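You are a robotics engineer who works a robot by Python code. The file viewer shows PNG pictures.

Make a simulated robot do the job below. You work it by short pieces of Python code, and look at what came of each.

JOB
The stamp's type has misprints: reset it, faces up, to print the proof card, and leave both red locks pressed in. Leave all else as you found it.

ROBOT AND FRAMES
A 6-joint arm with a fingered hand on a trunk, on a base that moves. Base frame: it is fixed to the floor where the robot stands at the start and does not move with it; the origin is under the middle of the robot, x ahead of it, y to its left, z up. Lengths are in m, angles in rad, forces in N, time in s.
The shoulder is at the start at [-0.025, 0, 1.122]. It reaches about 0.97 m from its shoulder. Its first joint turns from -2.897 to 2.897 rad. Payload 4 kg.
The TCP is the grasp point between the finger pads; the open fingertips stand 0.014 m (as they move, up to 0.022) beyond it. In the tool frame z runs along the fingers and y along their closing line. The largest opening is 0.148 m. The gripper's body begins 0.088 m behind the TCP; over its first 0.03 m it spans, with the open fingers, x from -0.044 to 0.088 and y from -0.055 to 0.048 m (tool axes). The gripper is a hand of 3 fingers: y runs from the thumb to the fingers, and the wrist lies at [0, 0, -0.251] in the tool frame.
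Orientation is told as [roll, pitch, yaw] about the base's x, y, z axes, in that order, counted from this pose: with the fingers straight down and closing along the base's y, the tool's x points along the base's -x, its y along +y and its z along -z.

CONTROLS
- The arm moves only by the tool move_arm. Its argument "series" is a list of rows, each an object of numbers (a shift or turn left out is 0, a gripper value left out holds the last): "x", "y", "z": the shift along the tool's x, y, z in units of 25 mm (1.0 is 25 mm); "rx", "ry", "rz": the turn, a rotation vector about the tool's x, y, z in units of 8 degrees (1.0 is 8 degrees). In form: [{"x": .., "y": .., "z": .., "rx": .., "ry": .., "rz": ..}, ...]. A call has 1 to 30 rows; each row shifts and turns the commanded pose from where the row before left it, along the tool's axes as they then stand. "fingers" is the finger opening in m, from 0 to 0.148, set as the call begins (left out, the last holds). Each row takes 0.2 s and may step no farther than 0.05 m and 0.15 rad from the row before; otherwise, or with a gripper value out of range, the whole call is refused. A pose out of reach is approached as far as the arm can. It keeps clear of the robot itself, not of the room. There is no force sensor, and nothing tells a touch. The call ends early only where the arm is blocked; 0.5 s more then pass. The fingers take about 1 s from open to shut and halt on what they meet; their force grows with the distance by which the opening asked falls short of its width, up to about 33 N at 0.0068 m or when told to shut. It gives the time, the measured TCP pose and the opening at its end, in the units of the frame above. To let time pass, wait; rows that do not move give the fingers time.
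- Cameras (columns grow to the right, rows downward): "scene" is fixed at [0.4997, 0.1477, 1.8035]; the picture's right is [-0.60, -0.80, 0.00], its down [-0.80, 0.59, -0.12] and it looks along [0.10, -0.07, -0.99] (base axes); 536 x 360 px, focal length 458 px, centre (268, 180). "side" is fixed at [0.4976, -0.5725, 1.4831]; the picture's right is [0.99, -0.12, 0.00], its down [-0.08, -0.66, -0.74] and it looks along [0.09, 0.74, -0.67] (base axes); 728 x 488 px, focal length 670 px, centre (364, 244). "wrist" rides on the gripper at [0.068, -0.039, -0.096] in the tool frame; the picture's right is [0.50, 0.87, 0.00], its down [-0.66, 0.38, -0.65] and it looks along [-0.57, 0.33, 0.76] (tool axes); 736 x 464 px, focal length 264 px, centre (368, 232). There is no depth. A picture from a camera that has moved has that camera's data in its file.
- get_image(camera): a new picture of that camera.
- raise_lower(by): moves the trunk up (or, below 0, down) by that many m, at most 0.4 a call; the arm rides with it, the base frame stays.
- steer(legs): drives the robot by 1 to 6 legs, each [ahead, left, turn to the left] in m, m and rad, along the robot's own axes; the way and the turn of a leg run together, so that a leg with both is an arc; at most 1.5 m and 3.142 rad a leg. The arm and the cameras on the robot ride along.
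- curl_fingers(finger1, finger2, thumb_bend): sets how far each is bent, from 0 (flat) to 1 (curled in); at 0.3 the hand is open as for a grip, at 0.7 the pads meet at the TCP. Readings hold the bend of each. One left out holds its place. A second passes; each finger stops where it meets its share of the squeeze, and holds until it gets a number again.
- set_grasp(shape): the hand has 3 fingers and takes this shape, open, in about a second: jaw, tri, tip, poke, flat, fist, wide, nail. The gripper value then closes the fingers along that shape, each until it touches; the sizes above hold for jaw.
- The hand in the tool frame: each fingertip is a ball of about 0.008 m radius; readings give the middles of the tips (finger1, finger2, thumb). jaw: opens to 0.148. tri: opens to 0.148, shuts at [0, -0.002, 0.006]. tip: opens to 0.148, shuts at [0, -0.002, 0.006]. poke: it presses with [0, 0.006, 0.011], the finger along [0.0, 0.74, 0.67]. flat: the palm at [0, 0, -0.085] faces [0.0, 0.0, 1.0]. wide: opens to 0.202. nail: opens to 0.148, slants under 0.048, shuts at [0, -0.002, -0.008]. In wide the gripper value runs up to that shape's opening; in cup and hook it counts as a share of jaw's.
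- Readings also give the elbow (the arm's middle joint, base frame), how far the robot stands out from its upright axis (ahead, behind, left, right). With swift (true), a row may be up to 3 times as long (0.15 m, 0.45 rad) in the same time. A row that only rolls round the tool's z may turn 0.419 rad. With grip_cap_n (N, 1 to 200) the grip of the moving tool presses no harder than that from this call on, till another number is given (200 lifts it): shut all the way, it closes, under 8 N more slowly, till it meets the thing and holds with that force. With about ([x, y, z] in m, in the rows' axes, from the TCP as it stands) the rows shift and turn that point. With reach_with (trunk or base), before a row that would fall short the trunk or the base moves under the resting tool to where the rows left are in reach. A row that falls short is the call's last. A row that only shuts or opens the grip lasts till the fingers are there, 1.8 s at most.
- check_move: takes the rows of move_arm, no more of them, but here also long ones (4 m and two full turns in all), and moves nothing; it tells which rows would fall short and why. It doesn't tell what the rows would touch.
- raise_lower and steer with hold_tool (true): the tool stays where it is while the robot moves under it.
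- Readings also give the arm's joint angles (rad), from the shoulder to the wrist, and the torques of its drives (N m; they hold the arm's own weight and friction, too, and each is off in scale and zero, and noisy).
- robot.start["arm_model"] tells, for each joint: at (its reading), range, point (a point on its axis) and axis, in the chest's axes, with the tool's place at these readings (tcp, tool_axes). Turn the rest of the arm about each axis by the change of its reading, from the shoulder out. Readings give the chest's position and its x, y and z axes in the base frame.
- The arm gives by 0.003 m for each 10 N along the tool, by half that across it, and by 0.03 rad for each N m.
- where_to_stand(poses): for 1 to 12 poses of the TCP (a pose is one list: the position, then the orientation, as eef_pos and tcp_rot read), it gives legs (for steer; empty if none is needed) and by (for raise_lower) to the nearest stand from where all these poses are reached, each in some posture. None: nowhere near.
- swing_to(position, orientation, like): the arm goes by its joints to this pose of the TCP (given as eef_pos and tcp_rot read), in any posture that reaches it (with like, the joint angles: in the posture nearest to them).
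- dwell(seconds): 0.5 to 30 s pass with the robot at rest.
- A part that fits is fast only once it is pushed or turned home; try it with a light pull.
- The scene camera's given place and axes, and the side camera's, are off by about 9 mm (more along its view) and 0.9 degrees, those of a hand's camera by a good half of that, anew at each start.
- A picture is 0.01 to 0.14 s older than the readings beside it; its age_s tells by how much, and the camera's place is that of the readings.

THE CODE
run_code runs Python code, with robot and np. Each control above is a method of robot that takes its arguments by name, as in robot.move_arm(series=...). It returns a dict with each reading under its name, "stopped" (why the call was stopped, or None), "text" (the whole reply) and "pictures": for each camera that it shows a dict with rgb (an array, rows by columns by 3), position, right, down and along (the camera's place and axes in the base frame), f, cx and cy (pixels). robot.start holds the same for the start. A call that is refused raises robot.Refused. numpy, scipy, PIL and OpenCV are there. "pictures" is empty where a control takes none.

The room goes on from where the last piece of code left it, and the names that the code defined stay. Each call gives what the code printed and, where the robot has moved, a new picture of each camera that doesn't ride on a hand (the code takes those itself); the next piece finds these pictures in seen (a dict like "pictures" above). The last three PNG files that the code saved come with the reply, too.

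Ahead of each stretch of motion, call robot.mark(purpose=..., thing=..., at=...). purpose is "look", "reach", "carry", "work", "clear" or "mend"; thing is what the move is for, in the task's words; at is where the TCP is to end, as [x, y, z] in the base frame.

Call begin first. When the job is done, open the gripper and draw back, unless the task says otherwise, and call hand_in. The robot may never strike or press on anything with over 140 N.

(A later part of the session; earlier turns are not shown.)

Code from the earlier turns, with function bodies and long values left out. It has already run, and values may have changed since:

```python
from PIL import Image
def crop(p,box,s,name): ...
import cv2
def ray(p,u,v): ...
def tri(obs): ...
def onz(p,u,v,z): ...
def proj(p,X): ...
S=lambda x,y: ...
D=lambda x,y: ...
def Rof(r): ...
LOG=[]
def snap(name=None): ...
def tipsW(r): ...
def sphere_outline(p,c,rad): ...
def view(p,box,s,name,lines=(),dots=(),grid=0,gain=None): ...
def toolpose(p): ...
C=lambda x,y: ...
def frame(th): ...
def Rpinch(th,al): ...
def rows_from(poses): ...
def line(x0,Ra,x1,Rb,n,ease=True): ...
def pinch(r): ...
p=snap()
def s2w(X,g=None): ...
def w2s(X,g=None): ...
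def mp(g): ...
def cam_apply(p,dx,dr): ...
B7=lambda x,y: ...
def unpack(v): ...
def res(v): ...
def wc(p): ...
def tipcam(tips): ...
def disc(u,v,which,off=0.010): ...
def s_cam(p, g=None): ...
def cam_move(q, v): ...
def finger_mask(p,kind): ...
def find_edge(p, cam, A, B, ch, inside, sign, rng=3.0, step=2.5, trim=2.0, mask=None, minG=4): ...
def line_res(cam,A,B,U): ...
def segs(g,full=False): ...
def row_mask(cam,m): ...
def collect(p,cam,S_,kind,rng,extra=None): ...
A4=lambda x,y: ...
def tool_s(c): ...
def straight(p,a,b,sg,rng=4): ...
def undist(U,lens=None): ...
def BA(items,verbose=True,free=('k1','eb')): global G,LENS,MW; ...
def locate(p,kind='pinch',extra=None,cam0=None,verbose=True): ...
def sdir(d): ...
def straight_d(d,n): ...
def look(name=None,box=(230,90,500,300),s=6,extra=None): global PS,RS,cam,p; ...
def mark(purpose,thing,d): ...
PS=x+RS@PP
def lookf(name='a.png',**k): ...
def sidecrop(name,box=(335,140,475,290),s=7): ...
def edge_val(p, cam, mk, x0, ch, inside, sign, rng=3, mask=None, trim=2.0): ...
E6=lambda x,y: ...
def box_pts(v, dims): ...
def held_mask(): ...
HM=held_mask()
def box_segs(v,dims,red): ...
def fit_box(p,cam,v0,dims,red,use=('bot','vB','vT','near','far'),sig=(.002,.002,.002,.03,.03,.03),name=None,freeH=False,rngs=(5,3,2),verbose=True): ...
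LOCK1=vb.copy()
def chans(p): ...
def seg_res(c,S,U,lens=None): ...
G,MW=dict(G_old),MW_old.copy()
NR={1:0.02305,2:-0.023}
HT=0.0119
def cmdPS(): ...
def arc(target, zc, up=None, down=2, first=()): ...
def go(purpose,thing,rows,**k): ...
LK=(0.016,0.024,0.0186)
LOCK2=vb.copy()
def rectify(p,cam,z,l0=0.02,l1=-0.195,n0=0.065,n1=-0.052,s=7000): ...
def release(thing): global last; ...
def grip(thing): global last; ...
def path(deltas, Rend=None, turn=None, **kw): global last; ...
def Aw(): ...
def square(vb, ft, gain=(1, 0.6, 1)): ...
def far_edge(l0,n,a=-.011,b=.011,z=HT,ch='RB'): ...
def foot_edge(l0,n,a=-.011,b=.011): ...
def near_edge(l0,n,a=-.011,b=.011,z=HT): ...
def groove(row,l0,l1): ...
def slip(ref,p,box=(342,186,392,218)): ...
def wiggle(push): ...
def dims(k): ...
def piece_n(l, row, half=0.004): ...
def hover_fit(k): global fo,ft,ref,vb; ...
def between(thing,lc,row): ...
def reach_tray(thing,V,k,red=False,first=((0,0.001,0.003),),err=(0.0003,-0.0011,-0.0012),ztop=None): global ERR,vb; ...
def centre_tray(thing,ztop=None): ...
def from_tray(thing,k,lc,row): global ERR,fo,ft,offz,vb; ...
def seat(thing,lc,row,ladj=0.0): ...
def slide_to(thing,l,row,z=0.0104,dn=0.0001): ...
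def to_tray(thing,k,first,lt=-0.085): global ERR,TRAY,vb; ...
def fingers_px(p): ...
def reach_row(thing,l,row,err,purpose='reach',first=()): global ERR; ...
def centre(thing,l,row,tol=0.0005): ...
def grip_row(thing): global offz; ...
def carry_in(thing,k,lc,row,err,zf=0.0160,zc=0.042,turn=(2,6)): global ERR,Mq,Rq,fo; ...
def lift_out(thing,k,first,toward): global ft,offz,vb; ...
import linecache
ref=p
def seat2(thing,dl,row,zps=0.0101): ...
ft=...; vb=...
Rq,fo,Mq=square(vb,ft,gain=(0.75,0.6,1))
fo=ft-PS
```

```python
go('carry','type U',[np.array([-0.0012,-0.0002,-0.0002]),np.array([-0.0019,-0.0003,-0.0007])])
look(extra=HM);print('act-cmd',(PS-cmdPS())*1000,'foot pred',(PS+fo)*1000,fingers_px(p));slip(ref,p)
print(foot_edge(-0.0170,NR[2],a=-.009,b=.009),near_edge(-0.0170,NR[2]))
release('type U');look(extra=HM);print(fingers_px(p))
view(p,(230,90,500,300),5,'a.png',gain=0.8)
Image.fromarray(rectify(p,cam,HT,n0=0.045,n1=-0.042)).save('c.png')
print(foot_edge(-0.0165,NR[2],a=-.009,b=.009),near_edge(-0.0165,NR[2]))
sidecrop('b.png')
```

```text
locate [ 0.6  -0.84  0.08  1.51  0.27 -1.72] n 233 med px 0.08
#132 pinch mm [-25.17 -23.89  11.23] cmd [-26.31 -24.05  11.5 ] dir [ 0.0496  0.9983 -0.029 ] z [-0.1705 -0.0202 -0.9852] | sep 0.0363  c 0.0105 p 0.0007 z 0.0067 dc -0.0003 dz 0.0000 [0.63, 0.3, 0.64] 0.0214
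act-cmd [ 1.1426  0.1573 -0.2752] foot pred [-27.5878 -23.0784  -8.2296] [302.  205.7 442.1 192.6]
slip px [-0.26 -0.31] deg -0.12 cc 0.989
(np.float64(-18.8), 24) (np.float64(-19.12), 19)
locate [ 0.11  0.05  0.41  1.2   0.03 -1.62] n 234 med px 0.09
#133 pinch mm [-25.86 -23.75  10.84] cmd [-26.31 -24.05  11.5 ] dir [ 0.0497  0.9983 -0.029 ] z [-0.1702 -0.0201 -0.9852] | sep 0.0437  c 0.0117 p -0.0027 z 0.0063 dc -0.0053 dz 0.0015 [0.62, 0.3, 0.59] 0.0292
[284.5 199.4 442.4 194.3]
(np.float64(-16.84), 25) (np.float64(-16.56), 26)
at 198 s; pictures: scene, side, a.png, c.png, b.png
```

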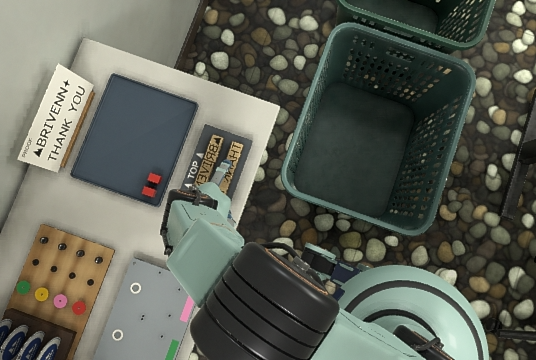

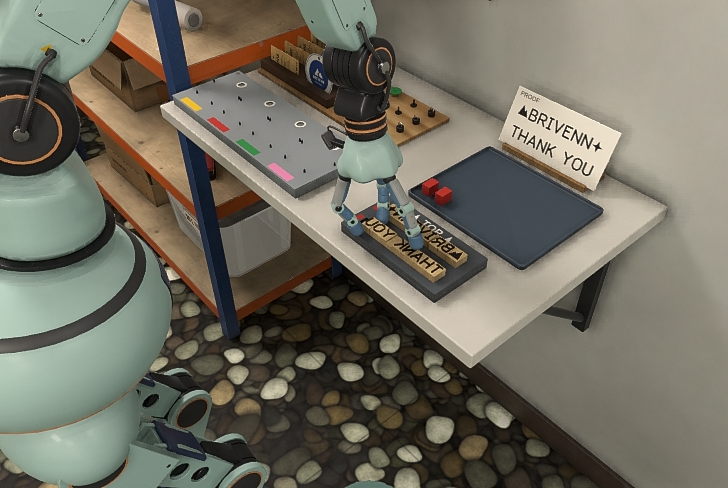

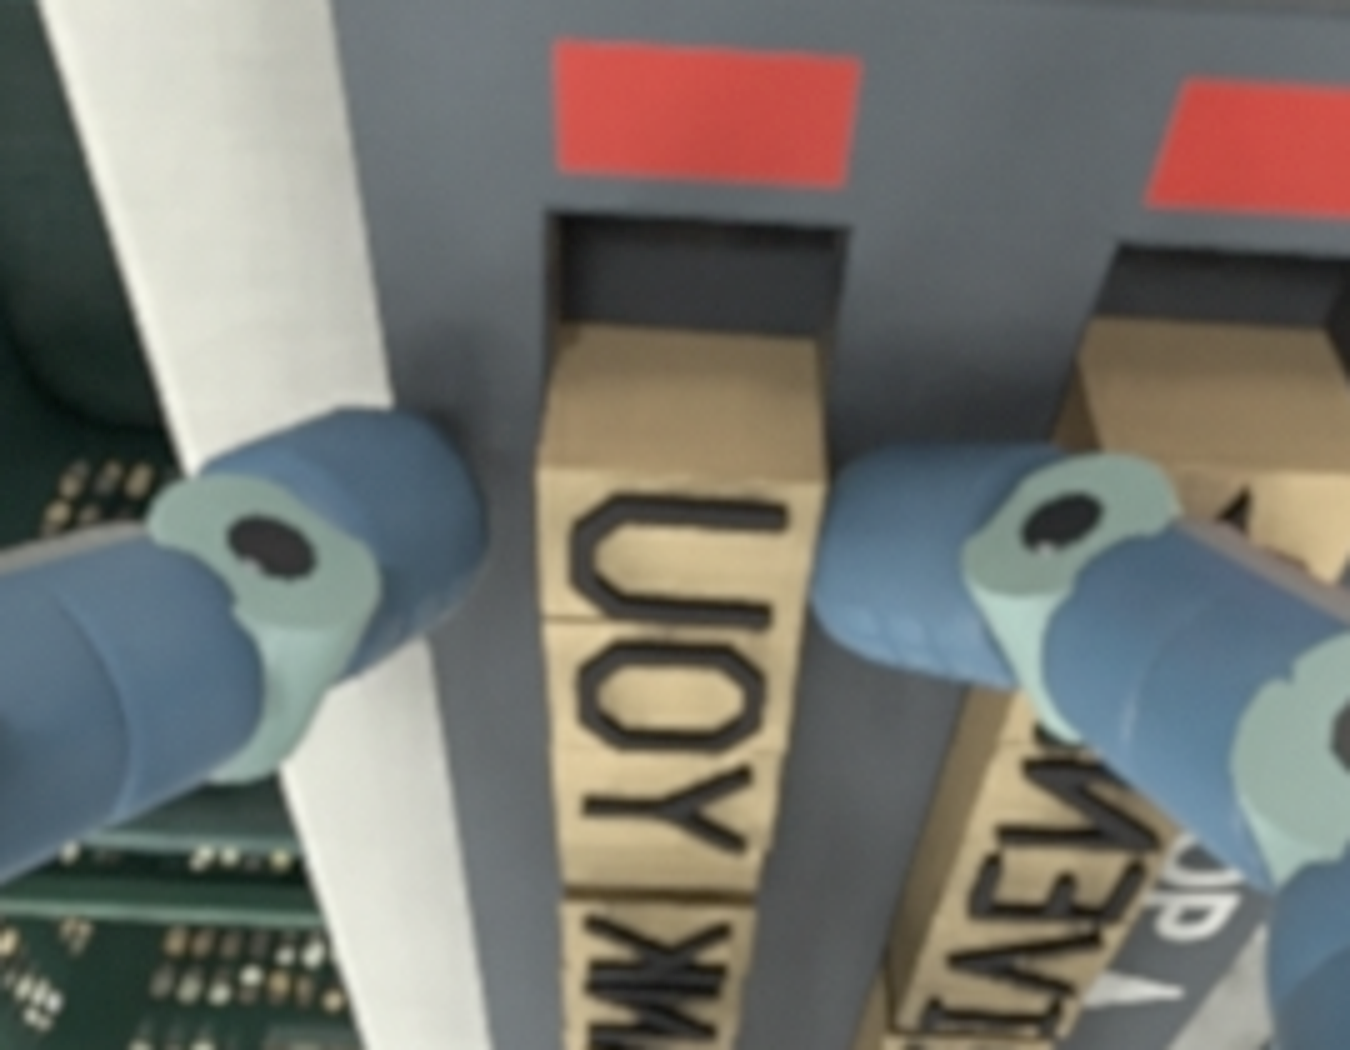

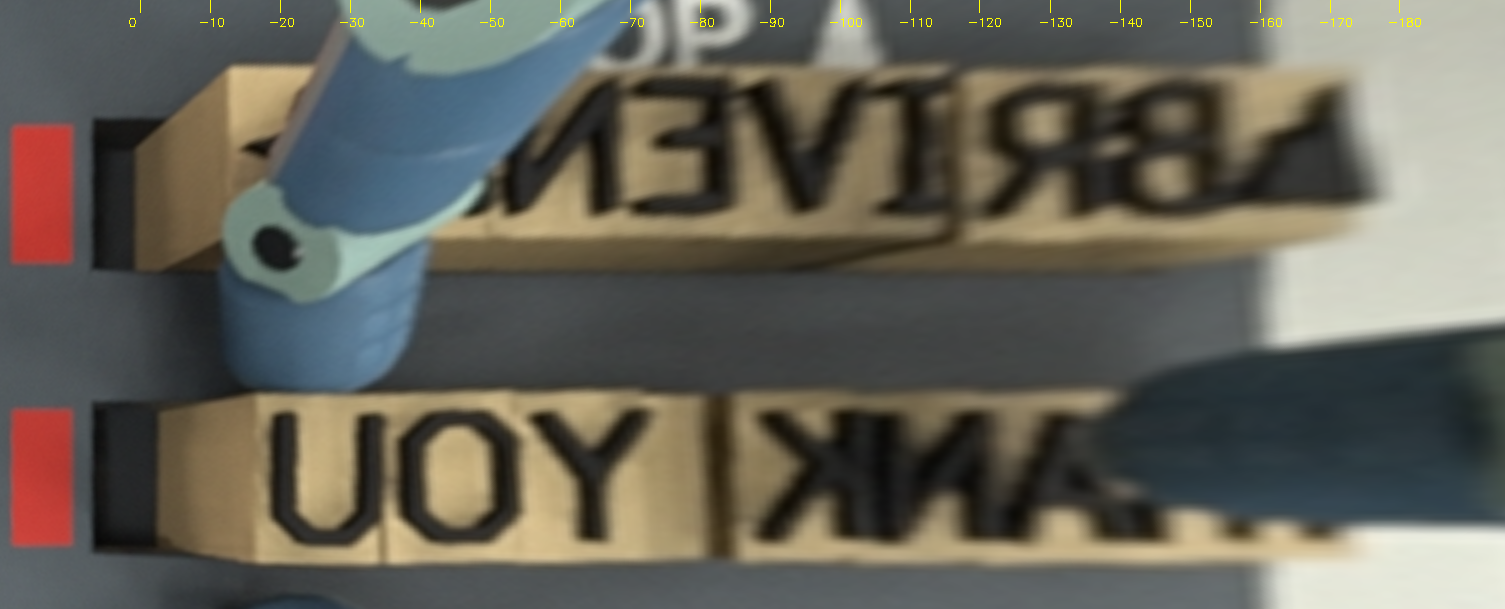

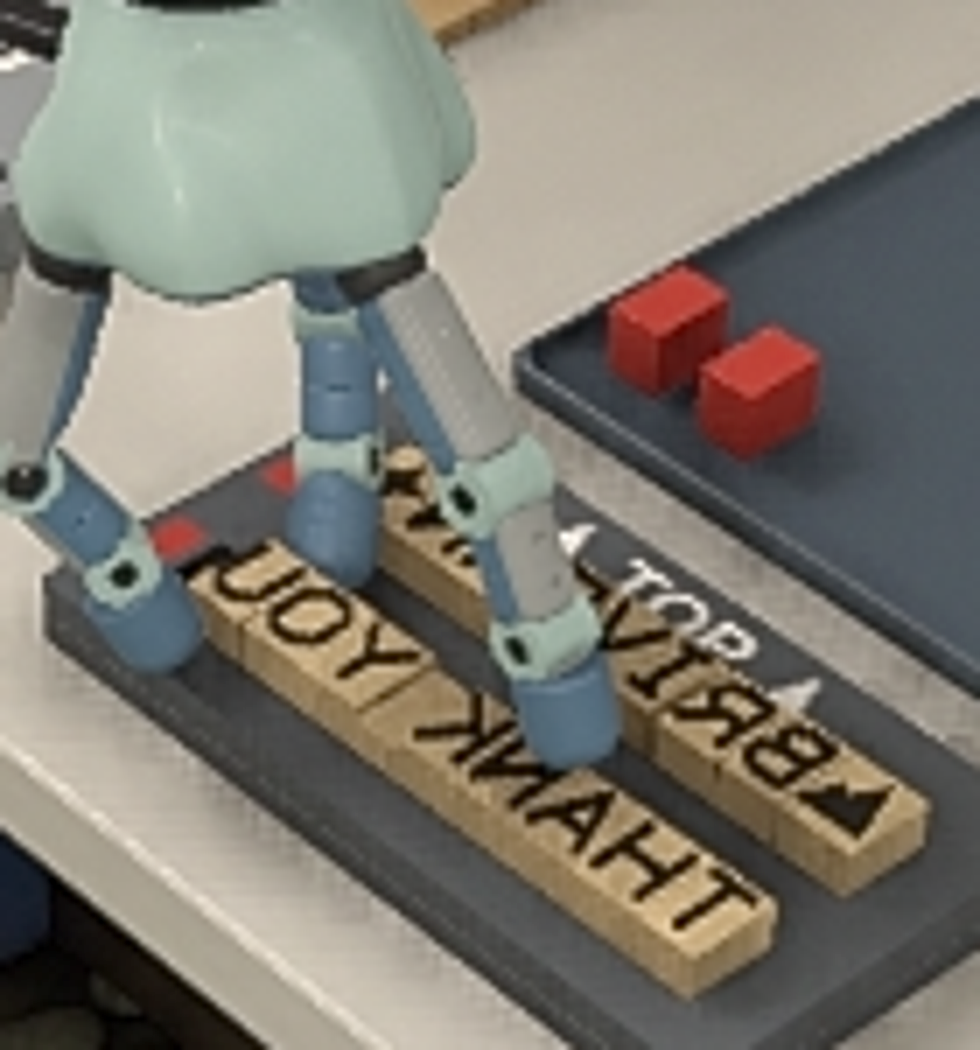

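```python
ims=[view(LOG[i]['pic'],(250,100,490,270),3,None,gain=0.8) for i in (5,6,9,10,14,15,16,17,18)]
for im,i in zip(ims,(5,6,9,10,14,15,16,17,18)): cv2.putText(im,'#%d'%i,(10,30),0,1,(255,255,0),2)
Image.fromarray(np.vstack([np.hstack(ims[0:3]),np.hstack(ims[3:6]),np.hstack(ims[6:9])])).save('a.png')
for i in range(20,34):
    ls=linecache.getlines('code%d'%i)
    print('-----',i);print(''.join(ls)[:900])
print(LOCK1,LOCK2)
```

```text
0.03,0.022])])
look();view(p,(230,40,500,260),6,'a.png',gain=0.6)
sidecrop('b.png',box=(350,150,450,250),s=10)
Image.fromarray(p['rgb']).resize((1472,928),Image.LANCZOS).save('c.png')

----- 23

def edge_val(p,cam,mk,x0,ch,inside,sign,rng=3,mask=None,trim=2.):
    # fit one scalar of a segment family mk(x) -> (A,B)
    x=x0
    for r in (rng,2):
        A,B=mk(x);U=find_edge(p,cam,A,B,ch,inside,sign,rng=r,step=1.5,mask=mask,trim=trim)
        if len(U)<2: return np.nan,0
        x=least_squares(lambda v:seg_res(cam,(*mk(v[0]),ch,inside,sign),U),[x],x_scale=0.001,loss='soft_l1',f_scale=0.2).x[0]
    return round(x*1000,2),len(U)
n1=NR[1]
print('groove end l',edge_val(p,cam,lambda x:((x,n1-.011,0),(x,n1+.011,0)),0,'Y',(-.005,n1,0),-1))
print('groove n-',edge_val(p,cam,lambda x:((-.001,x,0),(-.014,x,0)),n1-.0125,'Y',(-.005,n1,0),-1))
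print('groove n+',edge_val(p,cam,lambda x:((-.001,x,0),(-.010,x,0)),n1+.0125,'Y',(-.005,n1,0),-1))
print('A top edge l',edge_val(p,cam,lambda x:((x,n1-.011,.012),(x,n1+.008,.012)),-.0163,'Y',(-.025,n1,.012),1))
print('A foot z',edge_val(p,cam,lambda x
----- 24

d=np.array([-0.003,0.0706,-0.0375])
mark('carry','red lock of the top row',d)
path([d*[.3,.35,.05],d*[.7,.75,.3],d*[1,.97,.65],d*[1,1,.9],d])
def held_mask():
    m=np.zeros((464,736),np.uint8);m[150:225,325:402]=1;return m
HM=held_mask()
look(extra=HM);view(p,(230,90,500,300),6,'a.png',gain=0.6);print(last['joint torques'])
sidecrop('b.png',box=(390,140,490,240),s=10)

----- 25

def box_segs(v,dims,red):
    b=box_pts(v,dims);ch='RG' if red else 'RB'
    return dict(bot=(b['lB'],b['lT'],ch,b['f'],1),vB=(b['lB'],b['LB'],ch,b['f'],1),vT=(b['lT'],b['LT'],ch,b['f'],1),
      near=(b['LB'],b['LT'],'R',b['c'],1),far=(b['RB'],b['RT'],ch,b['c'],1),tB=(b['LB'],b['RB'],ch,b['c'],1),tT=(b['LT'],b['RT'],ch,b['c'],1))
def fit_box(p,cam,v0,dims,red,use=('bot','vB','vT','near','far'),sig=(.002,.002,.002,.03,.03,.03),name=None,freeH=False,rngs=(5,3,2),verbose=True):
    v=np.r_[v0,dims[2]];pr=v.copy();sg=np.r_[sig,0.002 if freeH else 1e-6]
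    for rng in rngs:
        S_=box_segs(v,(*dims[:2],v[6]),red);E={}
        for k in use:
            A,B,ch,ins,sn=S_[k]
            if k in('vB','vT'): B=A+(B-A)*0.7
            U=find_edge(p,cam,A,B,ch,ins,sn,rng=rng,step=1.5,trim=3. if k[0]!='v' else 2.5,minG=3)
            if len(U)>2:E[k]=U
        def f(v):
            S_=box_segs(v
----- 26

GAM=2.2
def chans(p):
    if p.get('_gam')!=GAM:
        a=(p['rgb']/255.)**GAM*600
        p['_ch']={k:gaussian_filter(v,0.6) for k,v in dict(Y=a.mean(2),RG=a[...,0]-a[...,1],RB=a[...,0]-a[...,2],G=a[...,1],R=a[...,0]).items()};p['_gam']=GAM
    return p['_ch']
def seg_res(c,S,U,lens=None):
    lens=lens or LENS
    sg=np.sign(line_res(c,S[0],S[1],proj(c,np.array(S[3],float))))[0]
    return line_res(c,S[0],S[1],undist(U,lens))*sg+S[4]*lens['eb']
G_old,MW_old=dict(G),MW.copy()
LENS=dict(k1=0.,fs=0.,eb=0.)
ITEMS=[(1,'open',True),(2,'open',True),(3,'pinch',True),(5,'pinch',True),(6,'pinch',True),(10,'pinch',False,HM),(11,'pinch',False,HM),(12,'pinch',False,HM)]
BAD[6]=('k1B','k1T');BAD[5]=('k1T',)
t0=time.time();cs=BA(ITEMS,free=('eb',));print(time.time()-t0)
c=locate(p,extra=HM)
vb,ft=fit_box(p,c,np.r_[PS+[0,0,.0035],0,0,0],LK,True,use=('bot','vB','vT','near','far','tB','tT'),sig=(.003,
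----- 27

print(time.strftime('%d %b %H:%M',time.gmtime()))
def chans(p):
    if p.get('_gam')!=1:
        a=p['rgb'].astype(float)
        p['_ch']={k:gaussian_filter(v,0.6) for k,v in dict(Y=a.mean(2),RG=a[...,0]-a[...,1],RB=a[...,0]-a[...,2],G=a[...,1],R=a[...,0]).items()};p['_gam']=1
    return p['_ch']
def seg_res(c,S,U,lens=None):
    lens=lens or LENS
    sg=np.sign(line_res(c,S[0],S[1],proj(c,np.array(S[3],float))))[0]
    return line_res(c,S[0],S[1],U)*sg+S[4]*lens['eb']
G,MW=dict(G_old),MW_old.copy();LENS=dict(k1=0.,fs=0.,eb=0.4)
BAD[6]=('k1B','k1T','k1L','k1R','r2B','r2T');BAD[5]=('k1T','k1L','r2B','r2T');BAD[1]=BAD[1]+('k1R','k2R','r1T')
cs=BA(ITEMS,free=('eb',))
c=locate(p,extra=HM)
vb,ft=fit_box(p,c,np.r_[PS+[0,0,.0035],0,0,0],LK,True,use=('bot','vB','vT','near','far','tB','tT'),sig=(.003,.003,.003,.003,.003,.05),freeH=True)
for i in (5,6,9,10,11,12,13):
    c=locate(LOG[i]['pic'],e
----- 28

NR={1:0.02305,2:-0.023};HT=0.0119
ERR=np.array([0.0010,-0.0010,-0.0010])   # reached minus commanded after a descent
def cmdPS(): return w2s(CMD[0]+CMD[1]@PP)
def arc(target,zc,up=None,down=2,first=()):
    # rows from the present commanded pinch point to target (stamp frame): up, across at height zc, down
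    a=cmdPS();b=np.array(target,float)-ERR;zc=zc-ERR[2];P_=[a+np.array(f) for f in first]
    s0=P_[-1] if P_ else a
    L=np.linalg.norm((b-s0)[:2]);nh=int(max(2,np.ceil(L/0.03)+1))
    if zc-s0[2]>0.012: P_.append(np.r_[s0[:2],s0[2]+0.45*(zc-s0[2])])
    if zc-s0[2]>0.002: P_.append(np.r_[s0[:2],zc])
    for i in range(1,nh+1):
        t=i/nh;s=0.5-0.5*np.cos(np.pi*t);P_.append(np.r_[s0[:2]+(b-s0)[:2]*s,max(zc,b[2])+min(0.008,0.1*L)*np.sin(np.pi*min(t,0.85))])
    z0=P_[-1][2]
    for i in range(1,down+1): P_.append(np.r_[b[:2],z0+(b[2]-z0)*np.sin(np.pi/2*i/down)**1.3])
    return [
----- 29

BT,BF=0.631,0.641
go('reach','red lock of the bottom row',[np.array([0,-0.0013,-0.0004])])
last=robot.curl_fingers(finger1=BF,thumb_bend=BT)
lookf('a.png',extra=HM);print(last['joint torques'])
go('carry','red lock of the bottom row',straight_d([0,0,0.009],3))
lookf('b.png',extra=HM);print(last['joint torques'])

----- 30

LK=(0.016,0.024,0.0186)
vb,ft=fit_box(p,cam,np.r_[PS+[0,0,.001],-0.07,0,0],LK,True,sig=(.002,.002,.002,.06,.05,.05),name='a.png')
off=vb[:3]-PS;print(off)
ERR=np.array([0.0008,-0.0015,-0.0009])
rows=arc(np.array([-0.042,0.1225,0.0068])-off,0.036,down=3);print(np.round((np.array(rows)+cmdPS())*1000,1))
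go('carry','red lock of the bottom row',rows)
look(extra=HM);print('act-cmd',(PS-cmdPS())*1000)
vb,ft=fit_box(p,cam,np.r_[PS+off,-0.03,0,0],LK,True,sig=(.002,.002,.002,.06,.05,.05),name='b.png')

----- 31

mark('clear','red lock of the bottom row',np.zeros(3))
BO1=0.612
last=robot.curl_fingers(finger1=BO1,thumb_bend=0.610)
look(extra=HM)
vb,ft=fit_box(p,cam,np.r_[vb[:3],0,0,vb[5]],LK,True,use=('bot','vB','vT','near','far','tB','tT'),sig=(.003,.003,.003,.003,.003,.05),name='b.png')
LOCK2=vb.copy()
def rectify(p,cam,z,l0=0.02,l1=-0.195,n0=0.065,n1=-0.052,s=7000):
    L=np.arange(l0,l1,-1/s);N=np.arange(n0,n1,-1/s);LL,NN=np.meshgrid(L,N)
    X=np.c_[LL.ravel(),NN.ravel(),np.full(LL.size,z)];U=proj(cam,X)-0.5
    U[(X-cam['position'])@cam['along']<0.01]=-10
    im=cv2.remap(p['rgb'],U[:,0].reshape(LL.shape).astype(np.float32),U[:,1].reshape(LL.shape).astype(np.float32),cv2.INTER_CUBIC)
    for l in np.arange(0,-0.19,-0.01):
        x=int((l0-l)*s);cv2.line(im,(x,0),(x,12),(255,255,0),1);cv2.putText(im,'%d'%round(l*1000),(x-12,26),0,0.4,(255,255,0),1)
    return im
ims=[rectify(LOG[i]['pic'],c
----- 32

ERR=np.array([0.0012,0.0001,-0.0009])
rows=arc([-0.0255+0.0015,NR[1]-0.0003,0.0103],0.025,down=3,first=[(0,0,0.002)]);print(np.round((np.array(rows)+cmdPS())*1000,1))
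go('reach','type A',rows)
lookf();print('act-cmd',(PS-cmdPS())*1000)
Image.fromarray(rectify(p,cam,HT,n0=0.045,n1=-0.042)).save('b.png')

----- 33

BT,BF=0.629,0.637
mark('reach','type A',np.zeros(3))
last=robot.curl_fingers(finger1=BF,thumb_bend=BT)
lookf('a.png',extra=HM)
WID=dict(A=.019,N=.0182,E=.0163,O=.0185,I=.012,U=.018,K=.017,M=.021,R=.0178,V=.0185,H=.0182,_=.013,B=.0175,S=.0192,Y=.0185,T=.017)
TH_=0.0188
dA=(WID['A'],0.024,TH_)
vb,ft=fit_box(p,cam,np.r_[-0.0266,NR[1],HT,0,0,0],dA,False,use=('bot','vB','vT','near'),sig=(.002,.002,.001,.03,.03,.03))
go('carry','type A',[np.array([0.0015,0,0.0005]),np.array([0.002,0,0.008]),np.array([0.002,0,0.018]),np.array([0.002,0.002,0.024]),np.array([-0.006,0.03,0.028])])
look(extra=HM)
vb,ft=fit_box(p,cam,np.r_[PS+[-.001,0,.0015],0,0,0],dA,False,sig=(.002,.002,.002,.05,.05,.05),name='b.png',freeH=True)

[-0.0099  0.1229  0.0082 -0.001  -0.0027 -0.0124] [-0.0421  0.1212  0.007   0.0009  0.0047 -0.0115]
at 198 s; pictures: none, as the robot has not moved
```

```python
Image.fromarray(np.vstack([np.hstack(ims[0:2]),np.hstack(ims[2:4])])).save('a.png')
Image.fromarray(np.vstack([np.hstack(ims[4:6]),np.hstack(ims[6:8])])).save('b.png')
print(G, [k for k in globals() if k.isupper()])
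```

```text
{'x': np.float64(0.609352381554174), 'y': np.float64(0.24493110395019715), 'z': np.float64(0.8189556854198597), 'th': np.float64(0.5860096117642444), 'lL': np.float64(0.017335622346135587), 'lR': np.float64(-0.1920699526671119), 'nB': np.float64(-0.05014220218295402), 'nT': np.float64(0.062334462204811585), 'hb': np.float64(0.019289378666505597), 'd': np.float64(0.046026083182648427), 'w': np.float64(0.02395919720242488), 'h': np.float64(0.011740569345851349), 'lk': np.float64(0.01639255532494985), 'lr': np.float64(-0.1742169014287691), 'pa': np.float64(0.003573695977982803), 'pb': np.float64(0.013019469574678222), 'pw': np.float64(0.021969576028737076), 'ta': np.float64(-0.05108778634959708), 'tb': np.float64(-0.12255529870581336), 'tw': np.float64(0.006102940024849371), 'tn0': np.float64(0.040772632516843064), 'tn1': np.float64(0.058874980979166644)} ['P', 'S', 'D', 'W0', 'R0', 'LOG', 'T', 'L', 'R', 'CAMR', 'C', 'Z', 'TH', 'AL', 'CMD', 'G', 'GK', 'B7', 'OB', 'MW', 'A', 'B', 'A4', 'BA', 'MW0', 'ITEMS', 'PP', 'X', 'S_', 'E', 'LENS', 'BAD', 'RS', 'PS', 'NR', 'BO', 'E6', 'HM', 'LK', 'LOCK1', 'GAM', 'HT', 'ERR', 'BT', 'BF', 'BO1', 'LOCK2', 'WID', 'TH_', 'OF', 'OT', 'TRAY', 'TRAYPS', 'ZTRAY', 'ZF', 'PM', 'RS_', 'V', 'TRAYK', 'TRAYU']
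at 198 s; pictures: a.png, b.png
```

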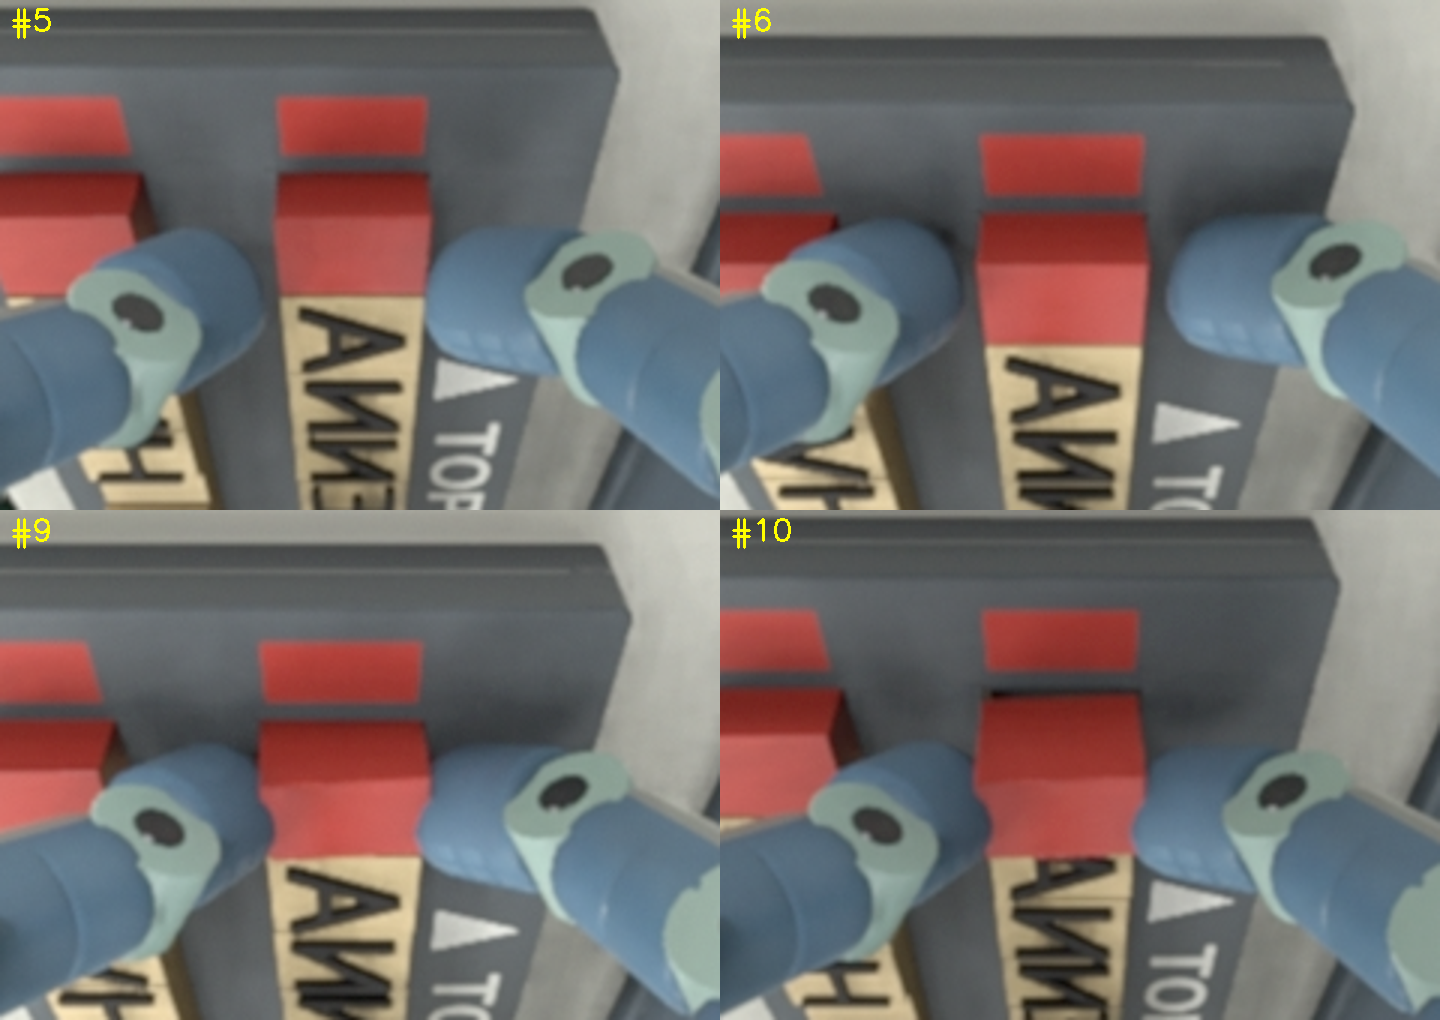

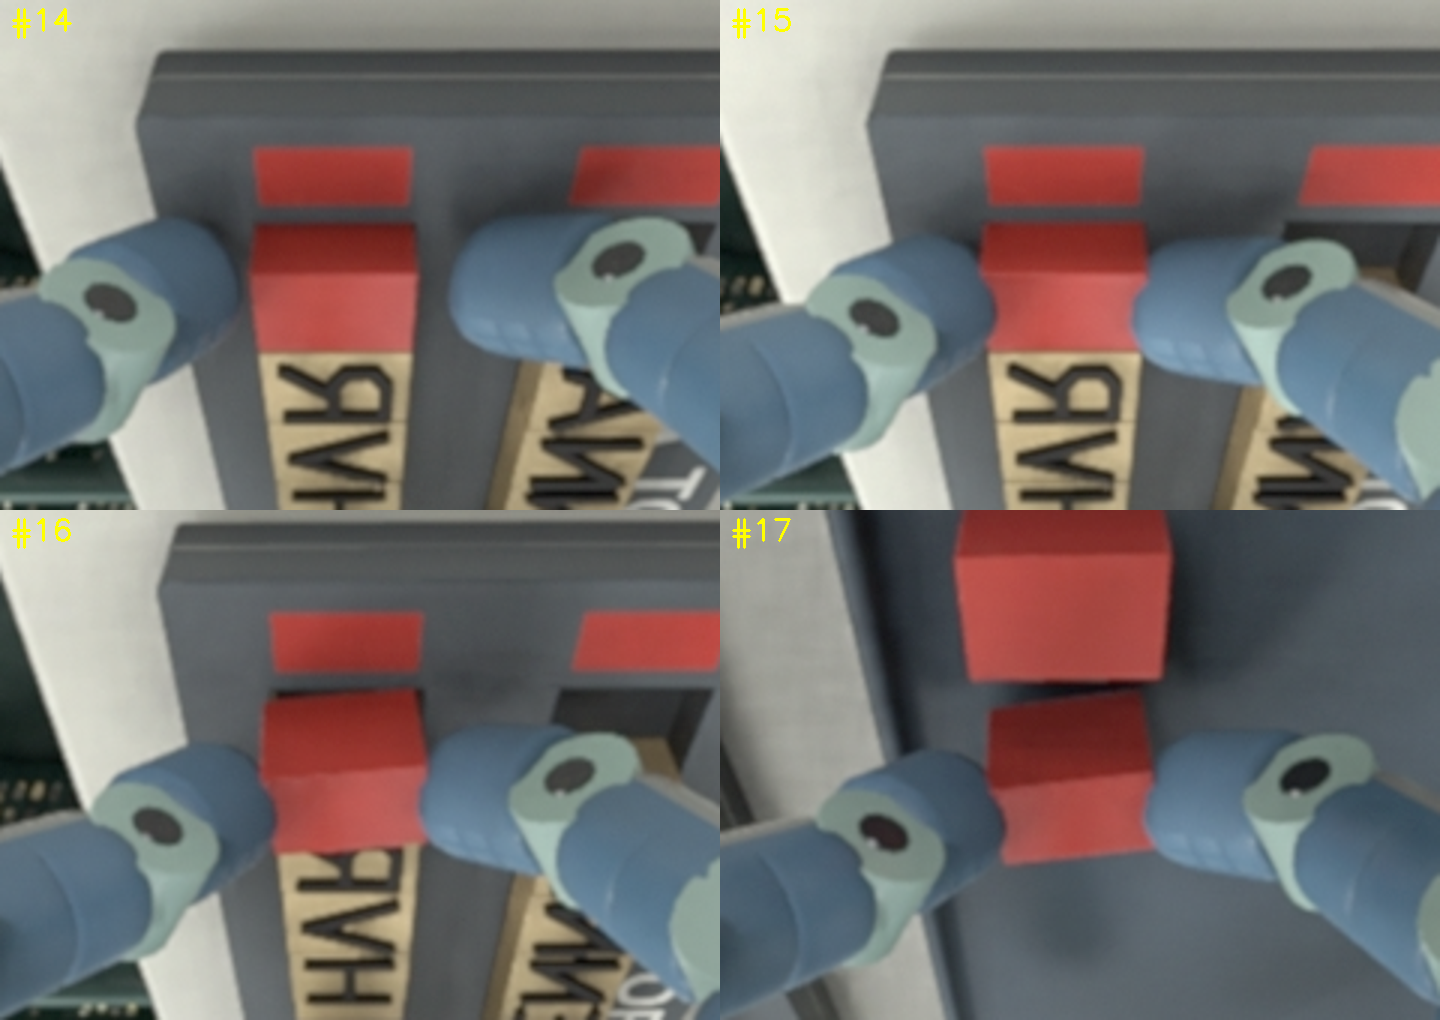

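```python
def relook(i):
    pp=LOG[i]['pic'];return pp,locate(pp,extra=HM)
for i,row in ((5,1),(6,1),(14,2),(15,2)):
    pp,cc=relook(i)
    print('#',i);fit_box(pp,cc,np.r_[-0.0082,NR[row],HT,0,0,0],LK,True,use=('near','far','tB','tT'),sig=(.003,.003,.003,.0003,.0003,.03))
for i,V_ in ((13,LOCK1),(18,LOCK2),(18,LOCK1),(23,LOCK2),(65,LOCK2),(87,LOCK2),(73,LOCK2)):
    pp,cc=LOG[i]['pic'],LOG[i]['cam']
    V_=V_.copy();V_[2]=0.0072
    try:
        print('#',i);fit_box(pp,cc,V_,(0.016,0.024,0.020),True,use=('bot','vB','vT','near','far','tB','tT'),sig=(.003,.003,.003,.0003,.0003,.03),freeH=True,name='a.png' if i==13 else ('b.png' if i==18 and V_[0]<-0.03 else None))
    except Exception as e: print(e)
view(LOG[65]['pic'],(250,0,490,240),5,'c.png',gain=0.7);print()
```

```text
locate [ 0.42 -1.91 -0.76 -1.67 -0.65  0.69] n 196 med px 0.05
# 5
box top [-8.4  23.13 10.76] rot deg [-0.   -0.01 -0.35] H 18.60 foot [-8.4  23.13 -7.84] near:0.13/0.11(31) far:0.22/0.05(28) tB:-0.23/0.09(14) tT:-0.24/0.09(14)
locate [-0.83  0.7  -0.14 -0.38  1.25  0.79] n 197 med px 0.06
# 6
box top [-8.28 23.08 11.11] rot deg [-0.   -0.01 -0.11] H 18.60 foot [-8.28 23.08 -7.49] near:0.12/0.05(35) far:0.21/0.06(31) tB:-0.19/0.06(14) tT:-0.17/0.05(14)
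locate [ 0.14 -0.68  0.08  1.56  1.03 -0.67] n 135 med px 0.05
# 14
box top [ -8.34 -23.05  11.09] rot deg [-0.   -0.01 -0.04] H 18.60 foot [ -8.34 -23.05  -7.51] near:0.11/0.08(34) far:0.20/0.05(30) tB:-0.18/0.10(14) tT:-0.17/0.05(13)
locate [-0.59 -0.71 -0.48  1.54  0.11 -1.07] n 132 med px 0.05
# 15
box top [-10.85 -23.11   8.31] rot deg [-0.    0.01  1.56] H 18.60 foot [-10.85 -23.11 -10.29] near:-0.20/0.13(32) far:-0.40/0.21(29) tB:1.81/0.87(8) tT:1.60/0.79(6)
# 13
box top [-10.49 122.86   7.52] rot deg [-0.06 -0.15 -0.71] H 18.56 foot [-10.44 122.84 -11.04] bot:-0.00/0.09(32) vB:0.16/0.09(10) vT:0.05/0.11(10) near:0.01/0.08(36) far:0.03/0.05(32) tB:-0.30/0.11(14) tT:-0.11/0.04(14)
# 18
box top [-41.99 121.18   7.13] rot deg [ 0.05  0.27 -0.64] H 18.50 foot [-42.07 121.2  -11.38] bot:-0.01/0.09(30) vB:0.23/0.06(9) vT:0.14/0.05(9) near:0.01/0.07(34) far:0.03/0.04(30) tB:-0.30/0.23(14) tT:-0.18/0.02(14)
# 18
box top [ -9.85 122.53   8.04] rot deg [-0.06 -0.15 -0.6 ] H 18.24 foot [ -9.81 122.51 -10.2 ] bot:-0.02/0.10(39) vB:0.34/0.09(8) vT:0.40/0.13(8) near:-0.00/0.16(45) far:-0.02/0.17(39) tB:-0.14/0.09(24) tT:-0.13/0.07(24)
# 23
box top [-41.53 121.46   7.7 ] rot deg [ 0.05  0.27 -0.75] H 18.72 foot [-41.62 121.48 -11.01] bot:-0.01/0.15(41) vB:0.56/0.08(8) vT:0.37/0.13(7) near:0.00/0.11(47) far:0.07/0.16(41) tB:-0.19/0.09(27) tT:-0.14/0.05(27)
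# 65
box top [-41.48 121.49   7.69] rot deg [ 0.05  0.27 -0.79] H 18.83 foot [-41.57 121.5  -11.14] bot:-0.04/0.16(43) vB:0.40/0.11(7) vT:0.24/0.20(7) near:0.02/0.07(50) far:0.09/0.13(42) tB:-0.19/0.11(30) tT:-0.13/0.06(30)
# 87
box top [-41.45 121.65   7.89] rot deg [ 0.05  0.27 -0.73] H 18.82 foot [-41.54 121.67 -10.93] bot:-0.03/0.14(43) vB:0.51/0.12(7) vT:0.27/0.06(7) near:0.01/0.09(50) far:0.08/0.20(43) tB:-0.17/0.10(30) tT:-0.14/0.07(30)
# 73
box top [-41.44 121.54   7.92] rot deg [ 0.05  0.27 -0.68] H 18.84 foot [-41.53 121.56 -10.92] bot:-0.01/0.16(43) vB:0.50/0.12(8) vT:0.25/0.05(7) near:0.03/0.12(49) far:0.11/0.18(42) tB:-0.14/0.05(30) tT:-0.12/0.05(30)
at 198 s; pictures: a.png, b.png, c.png
```

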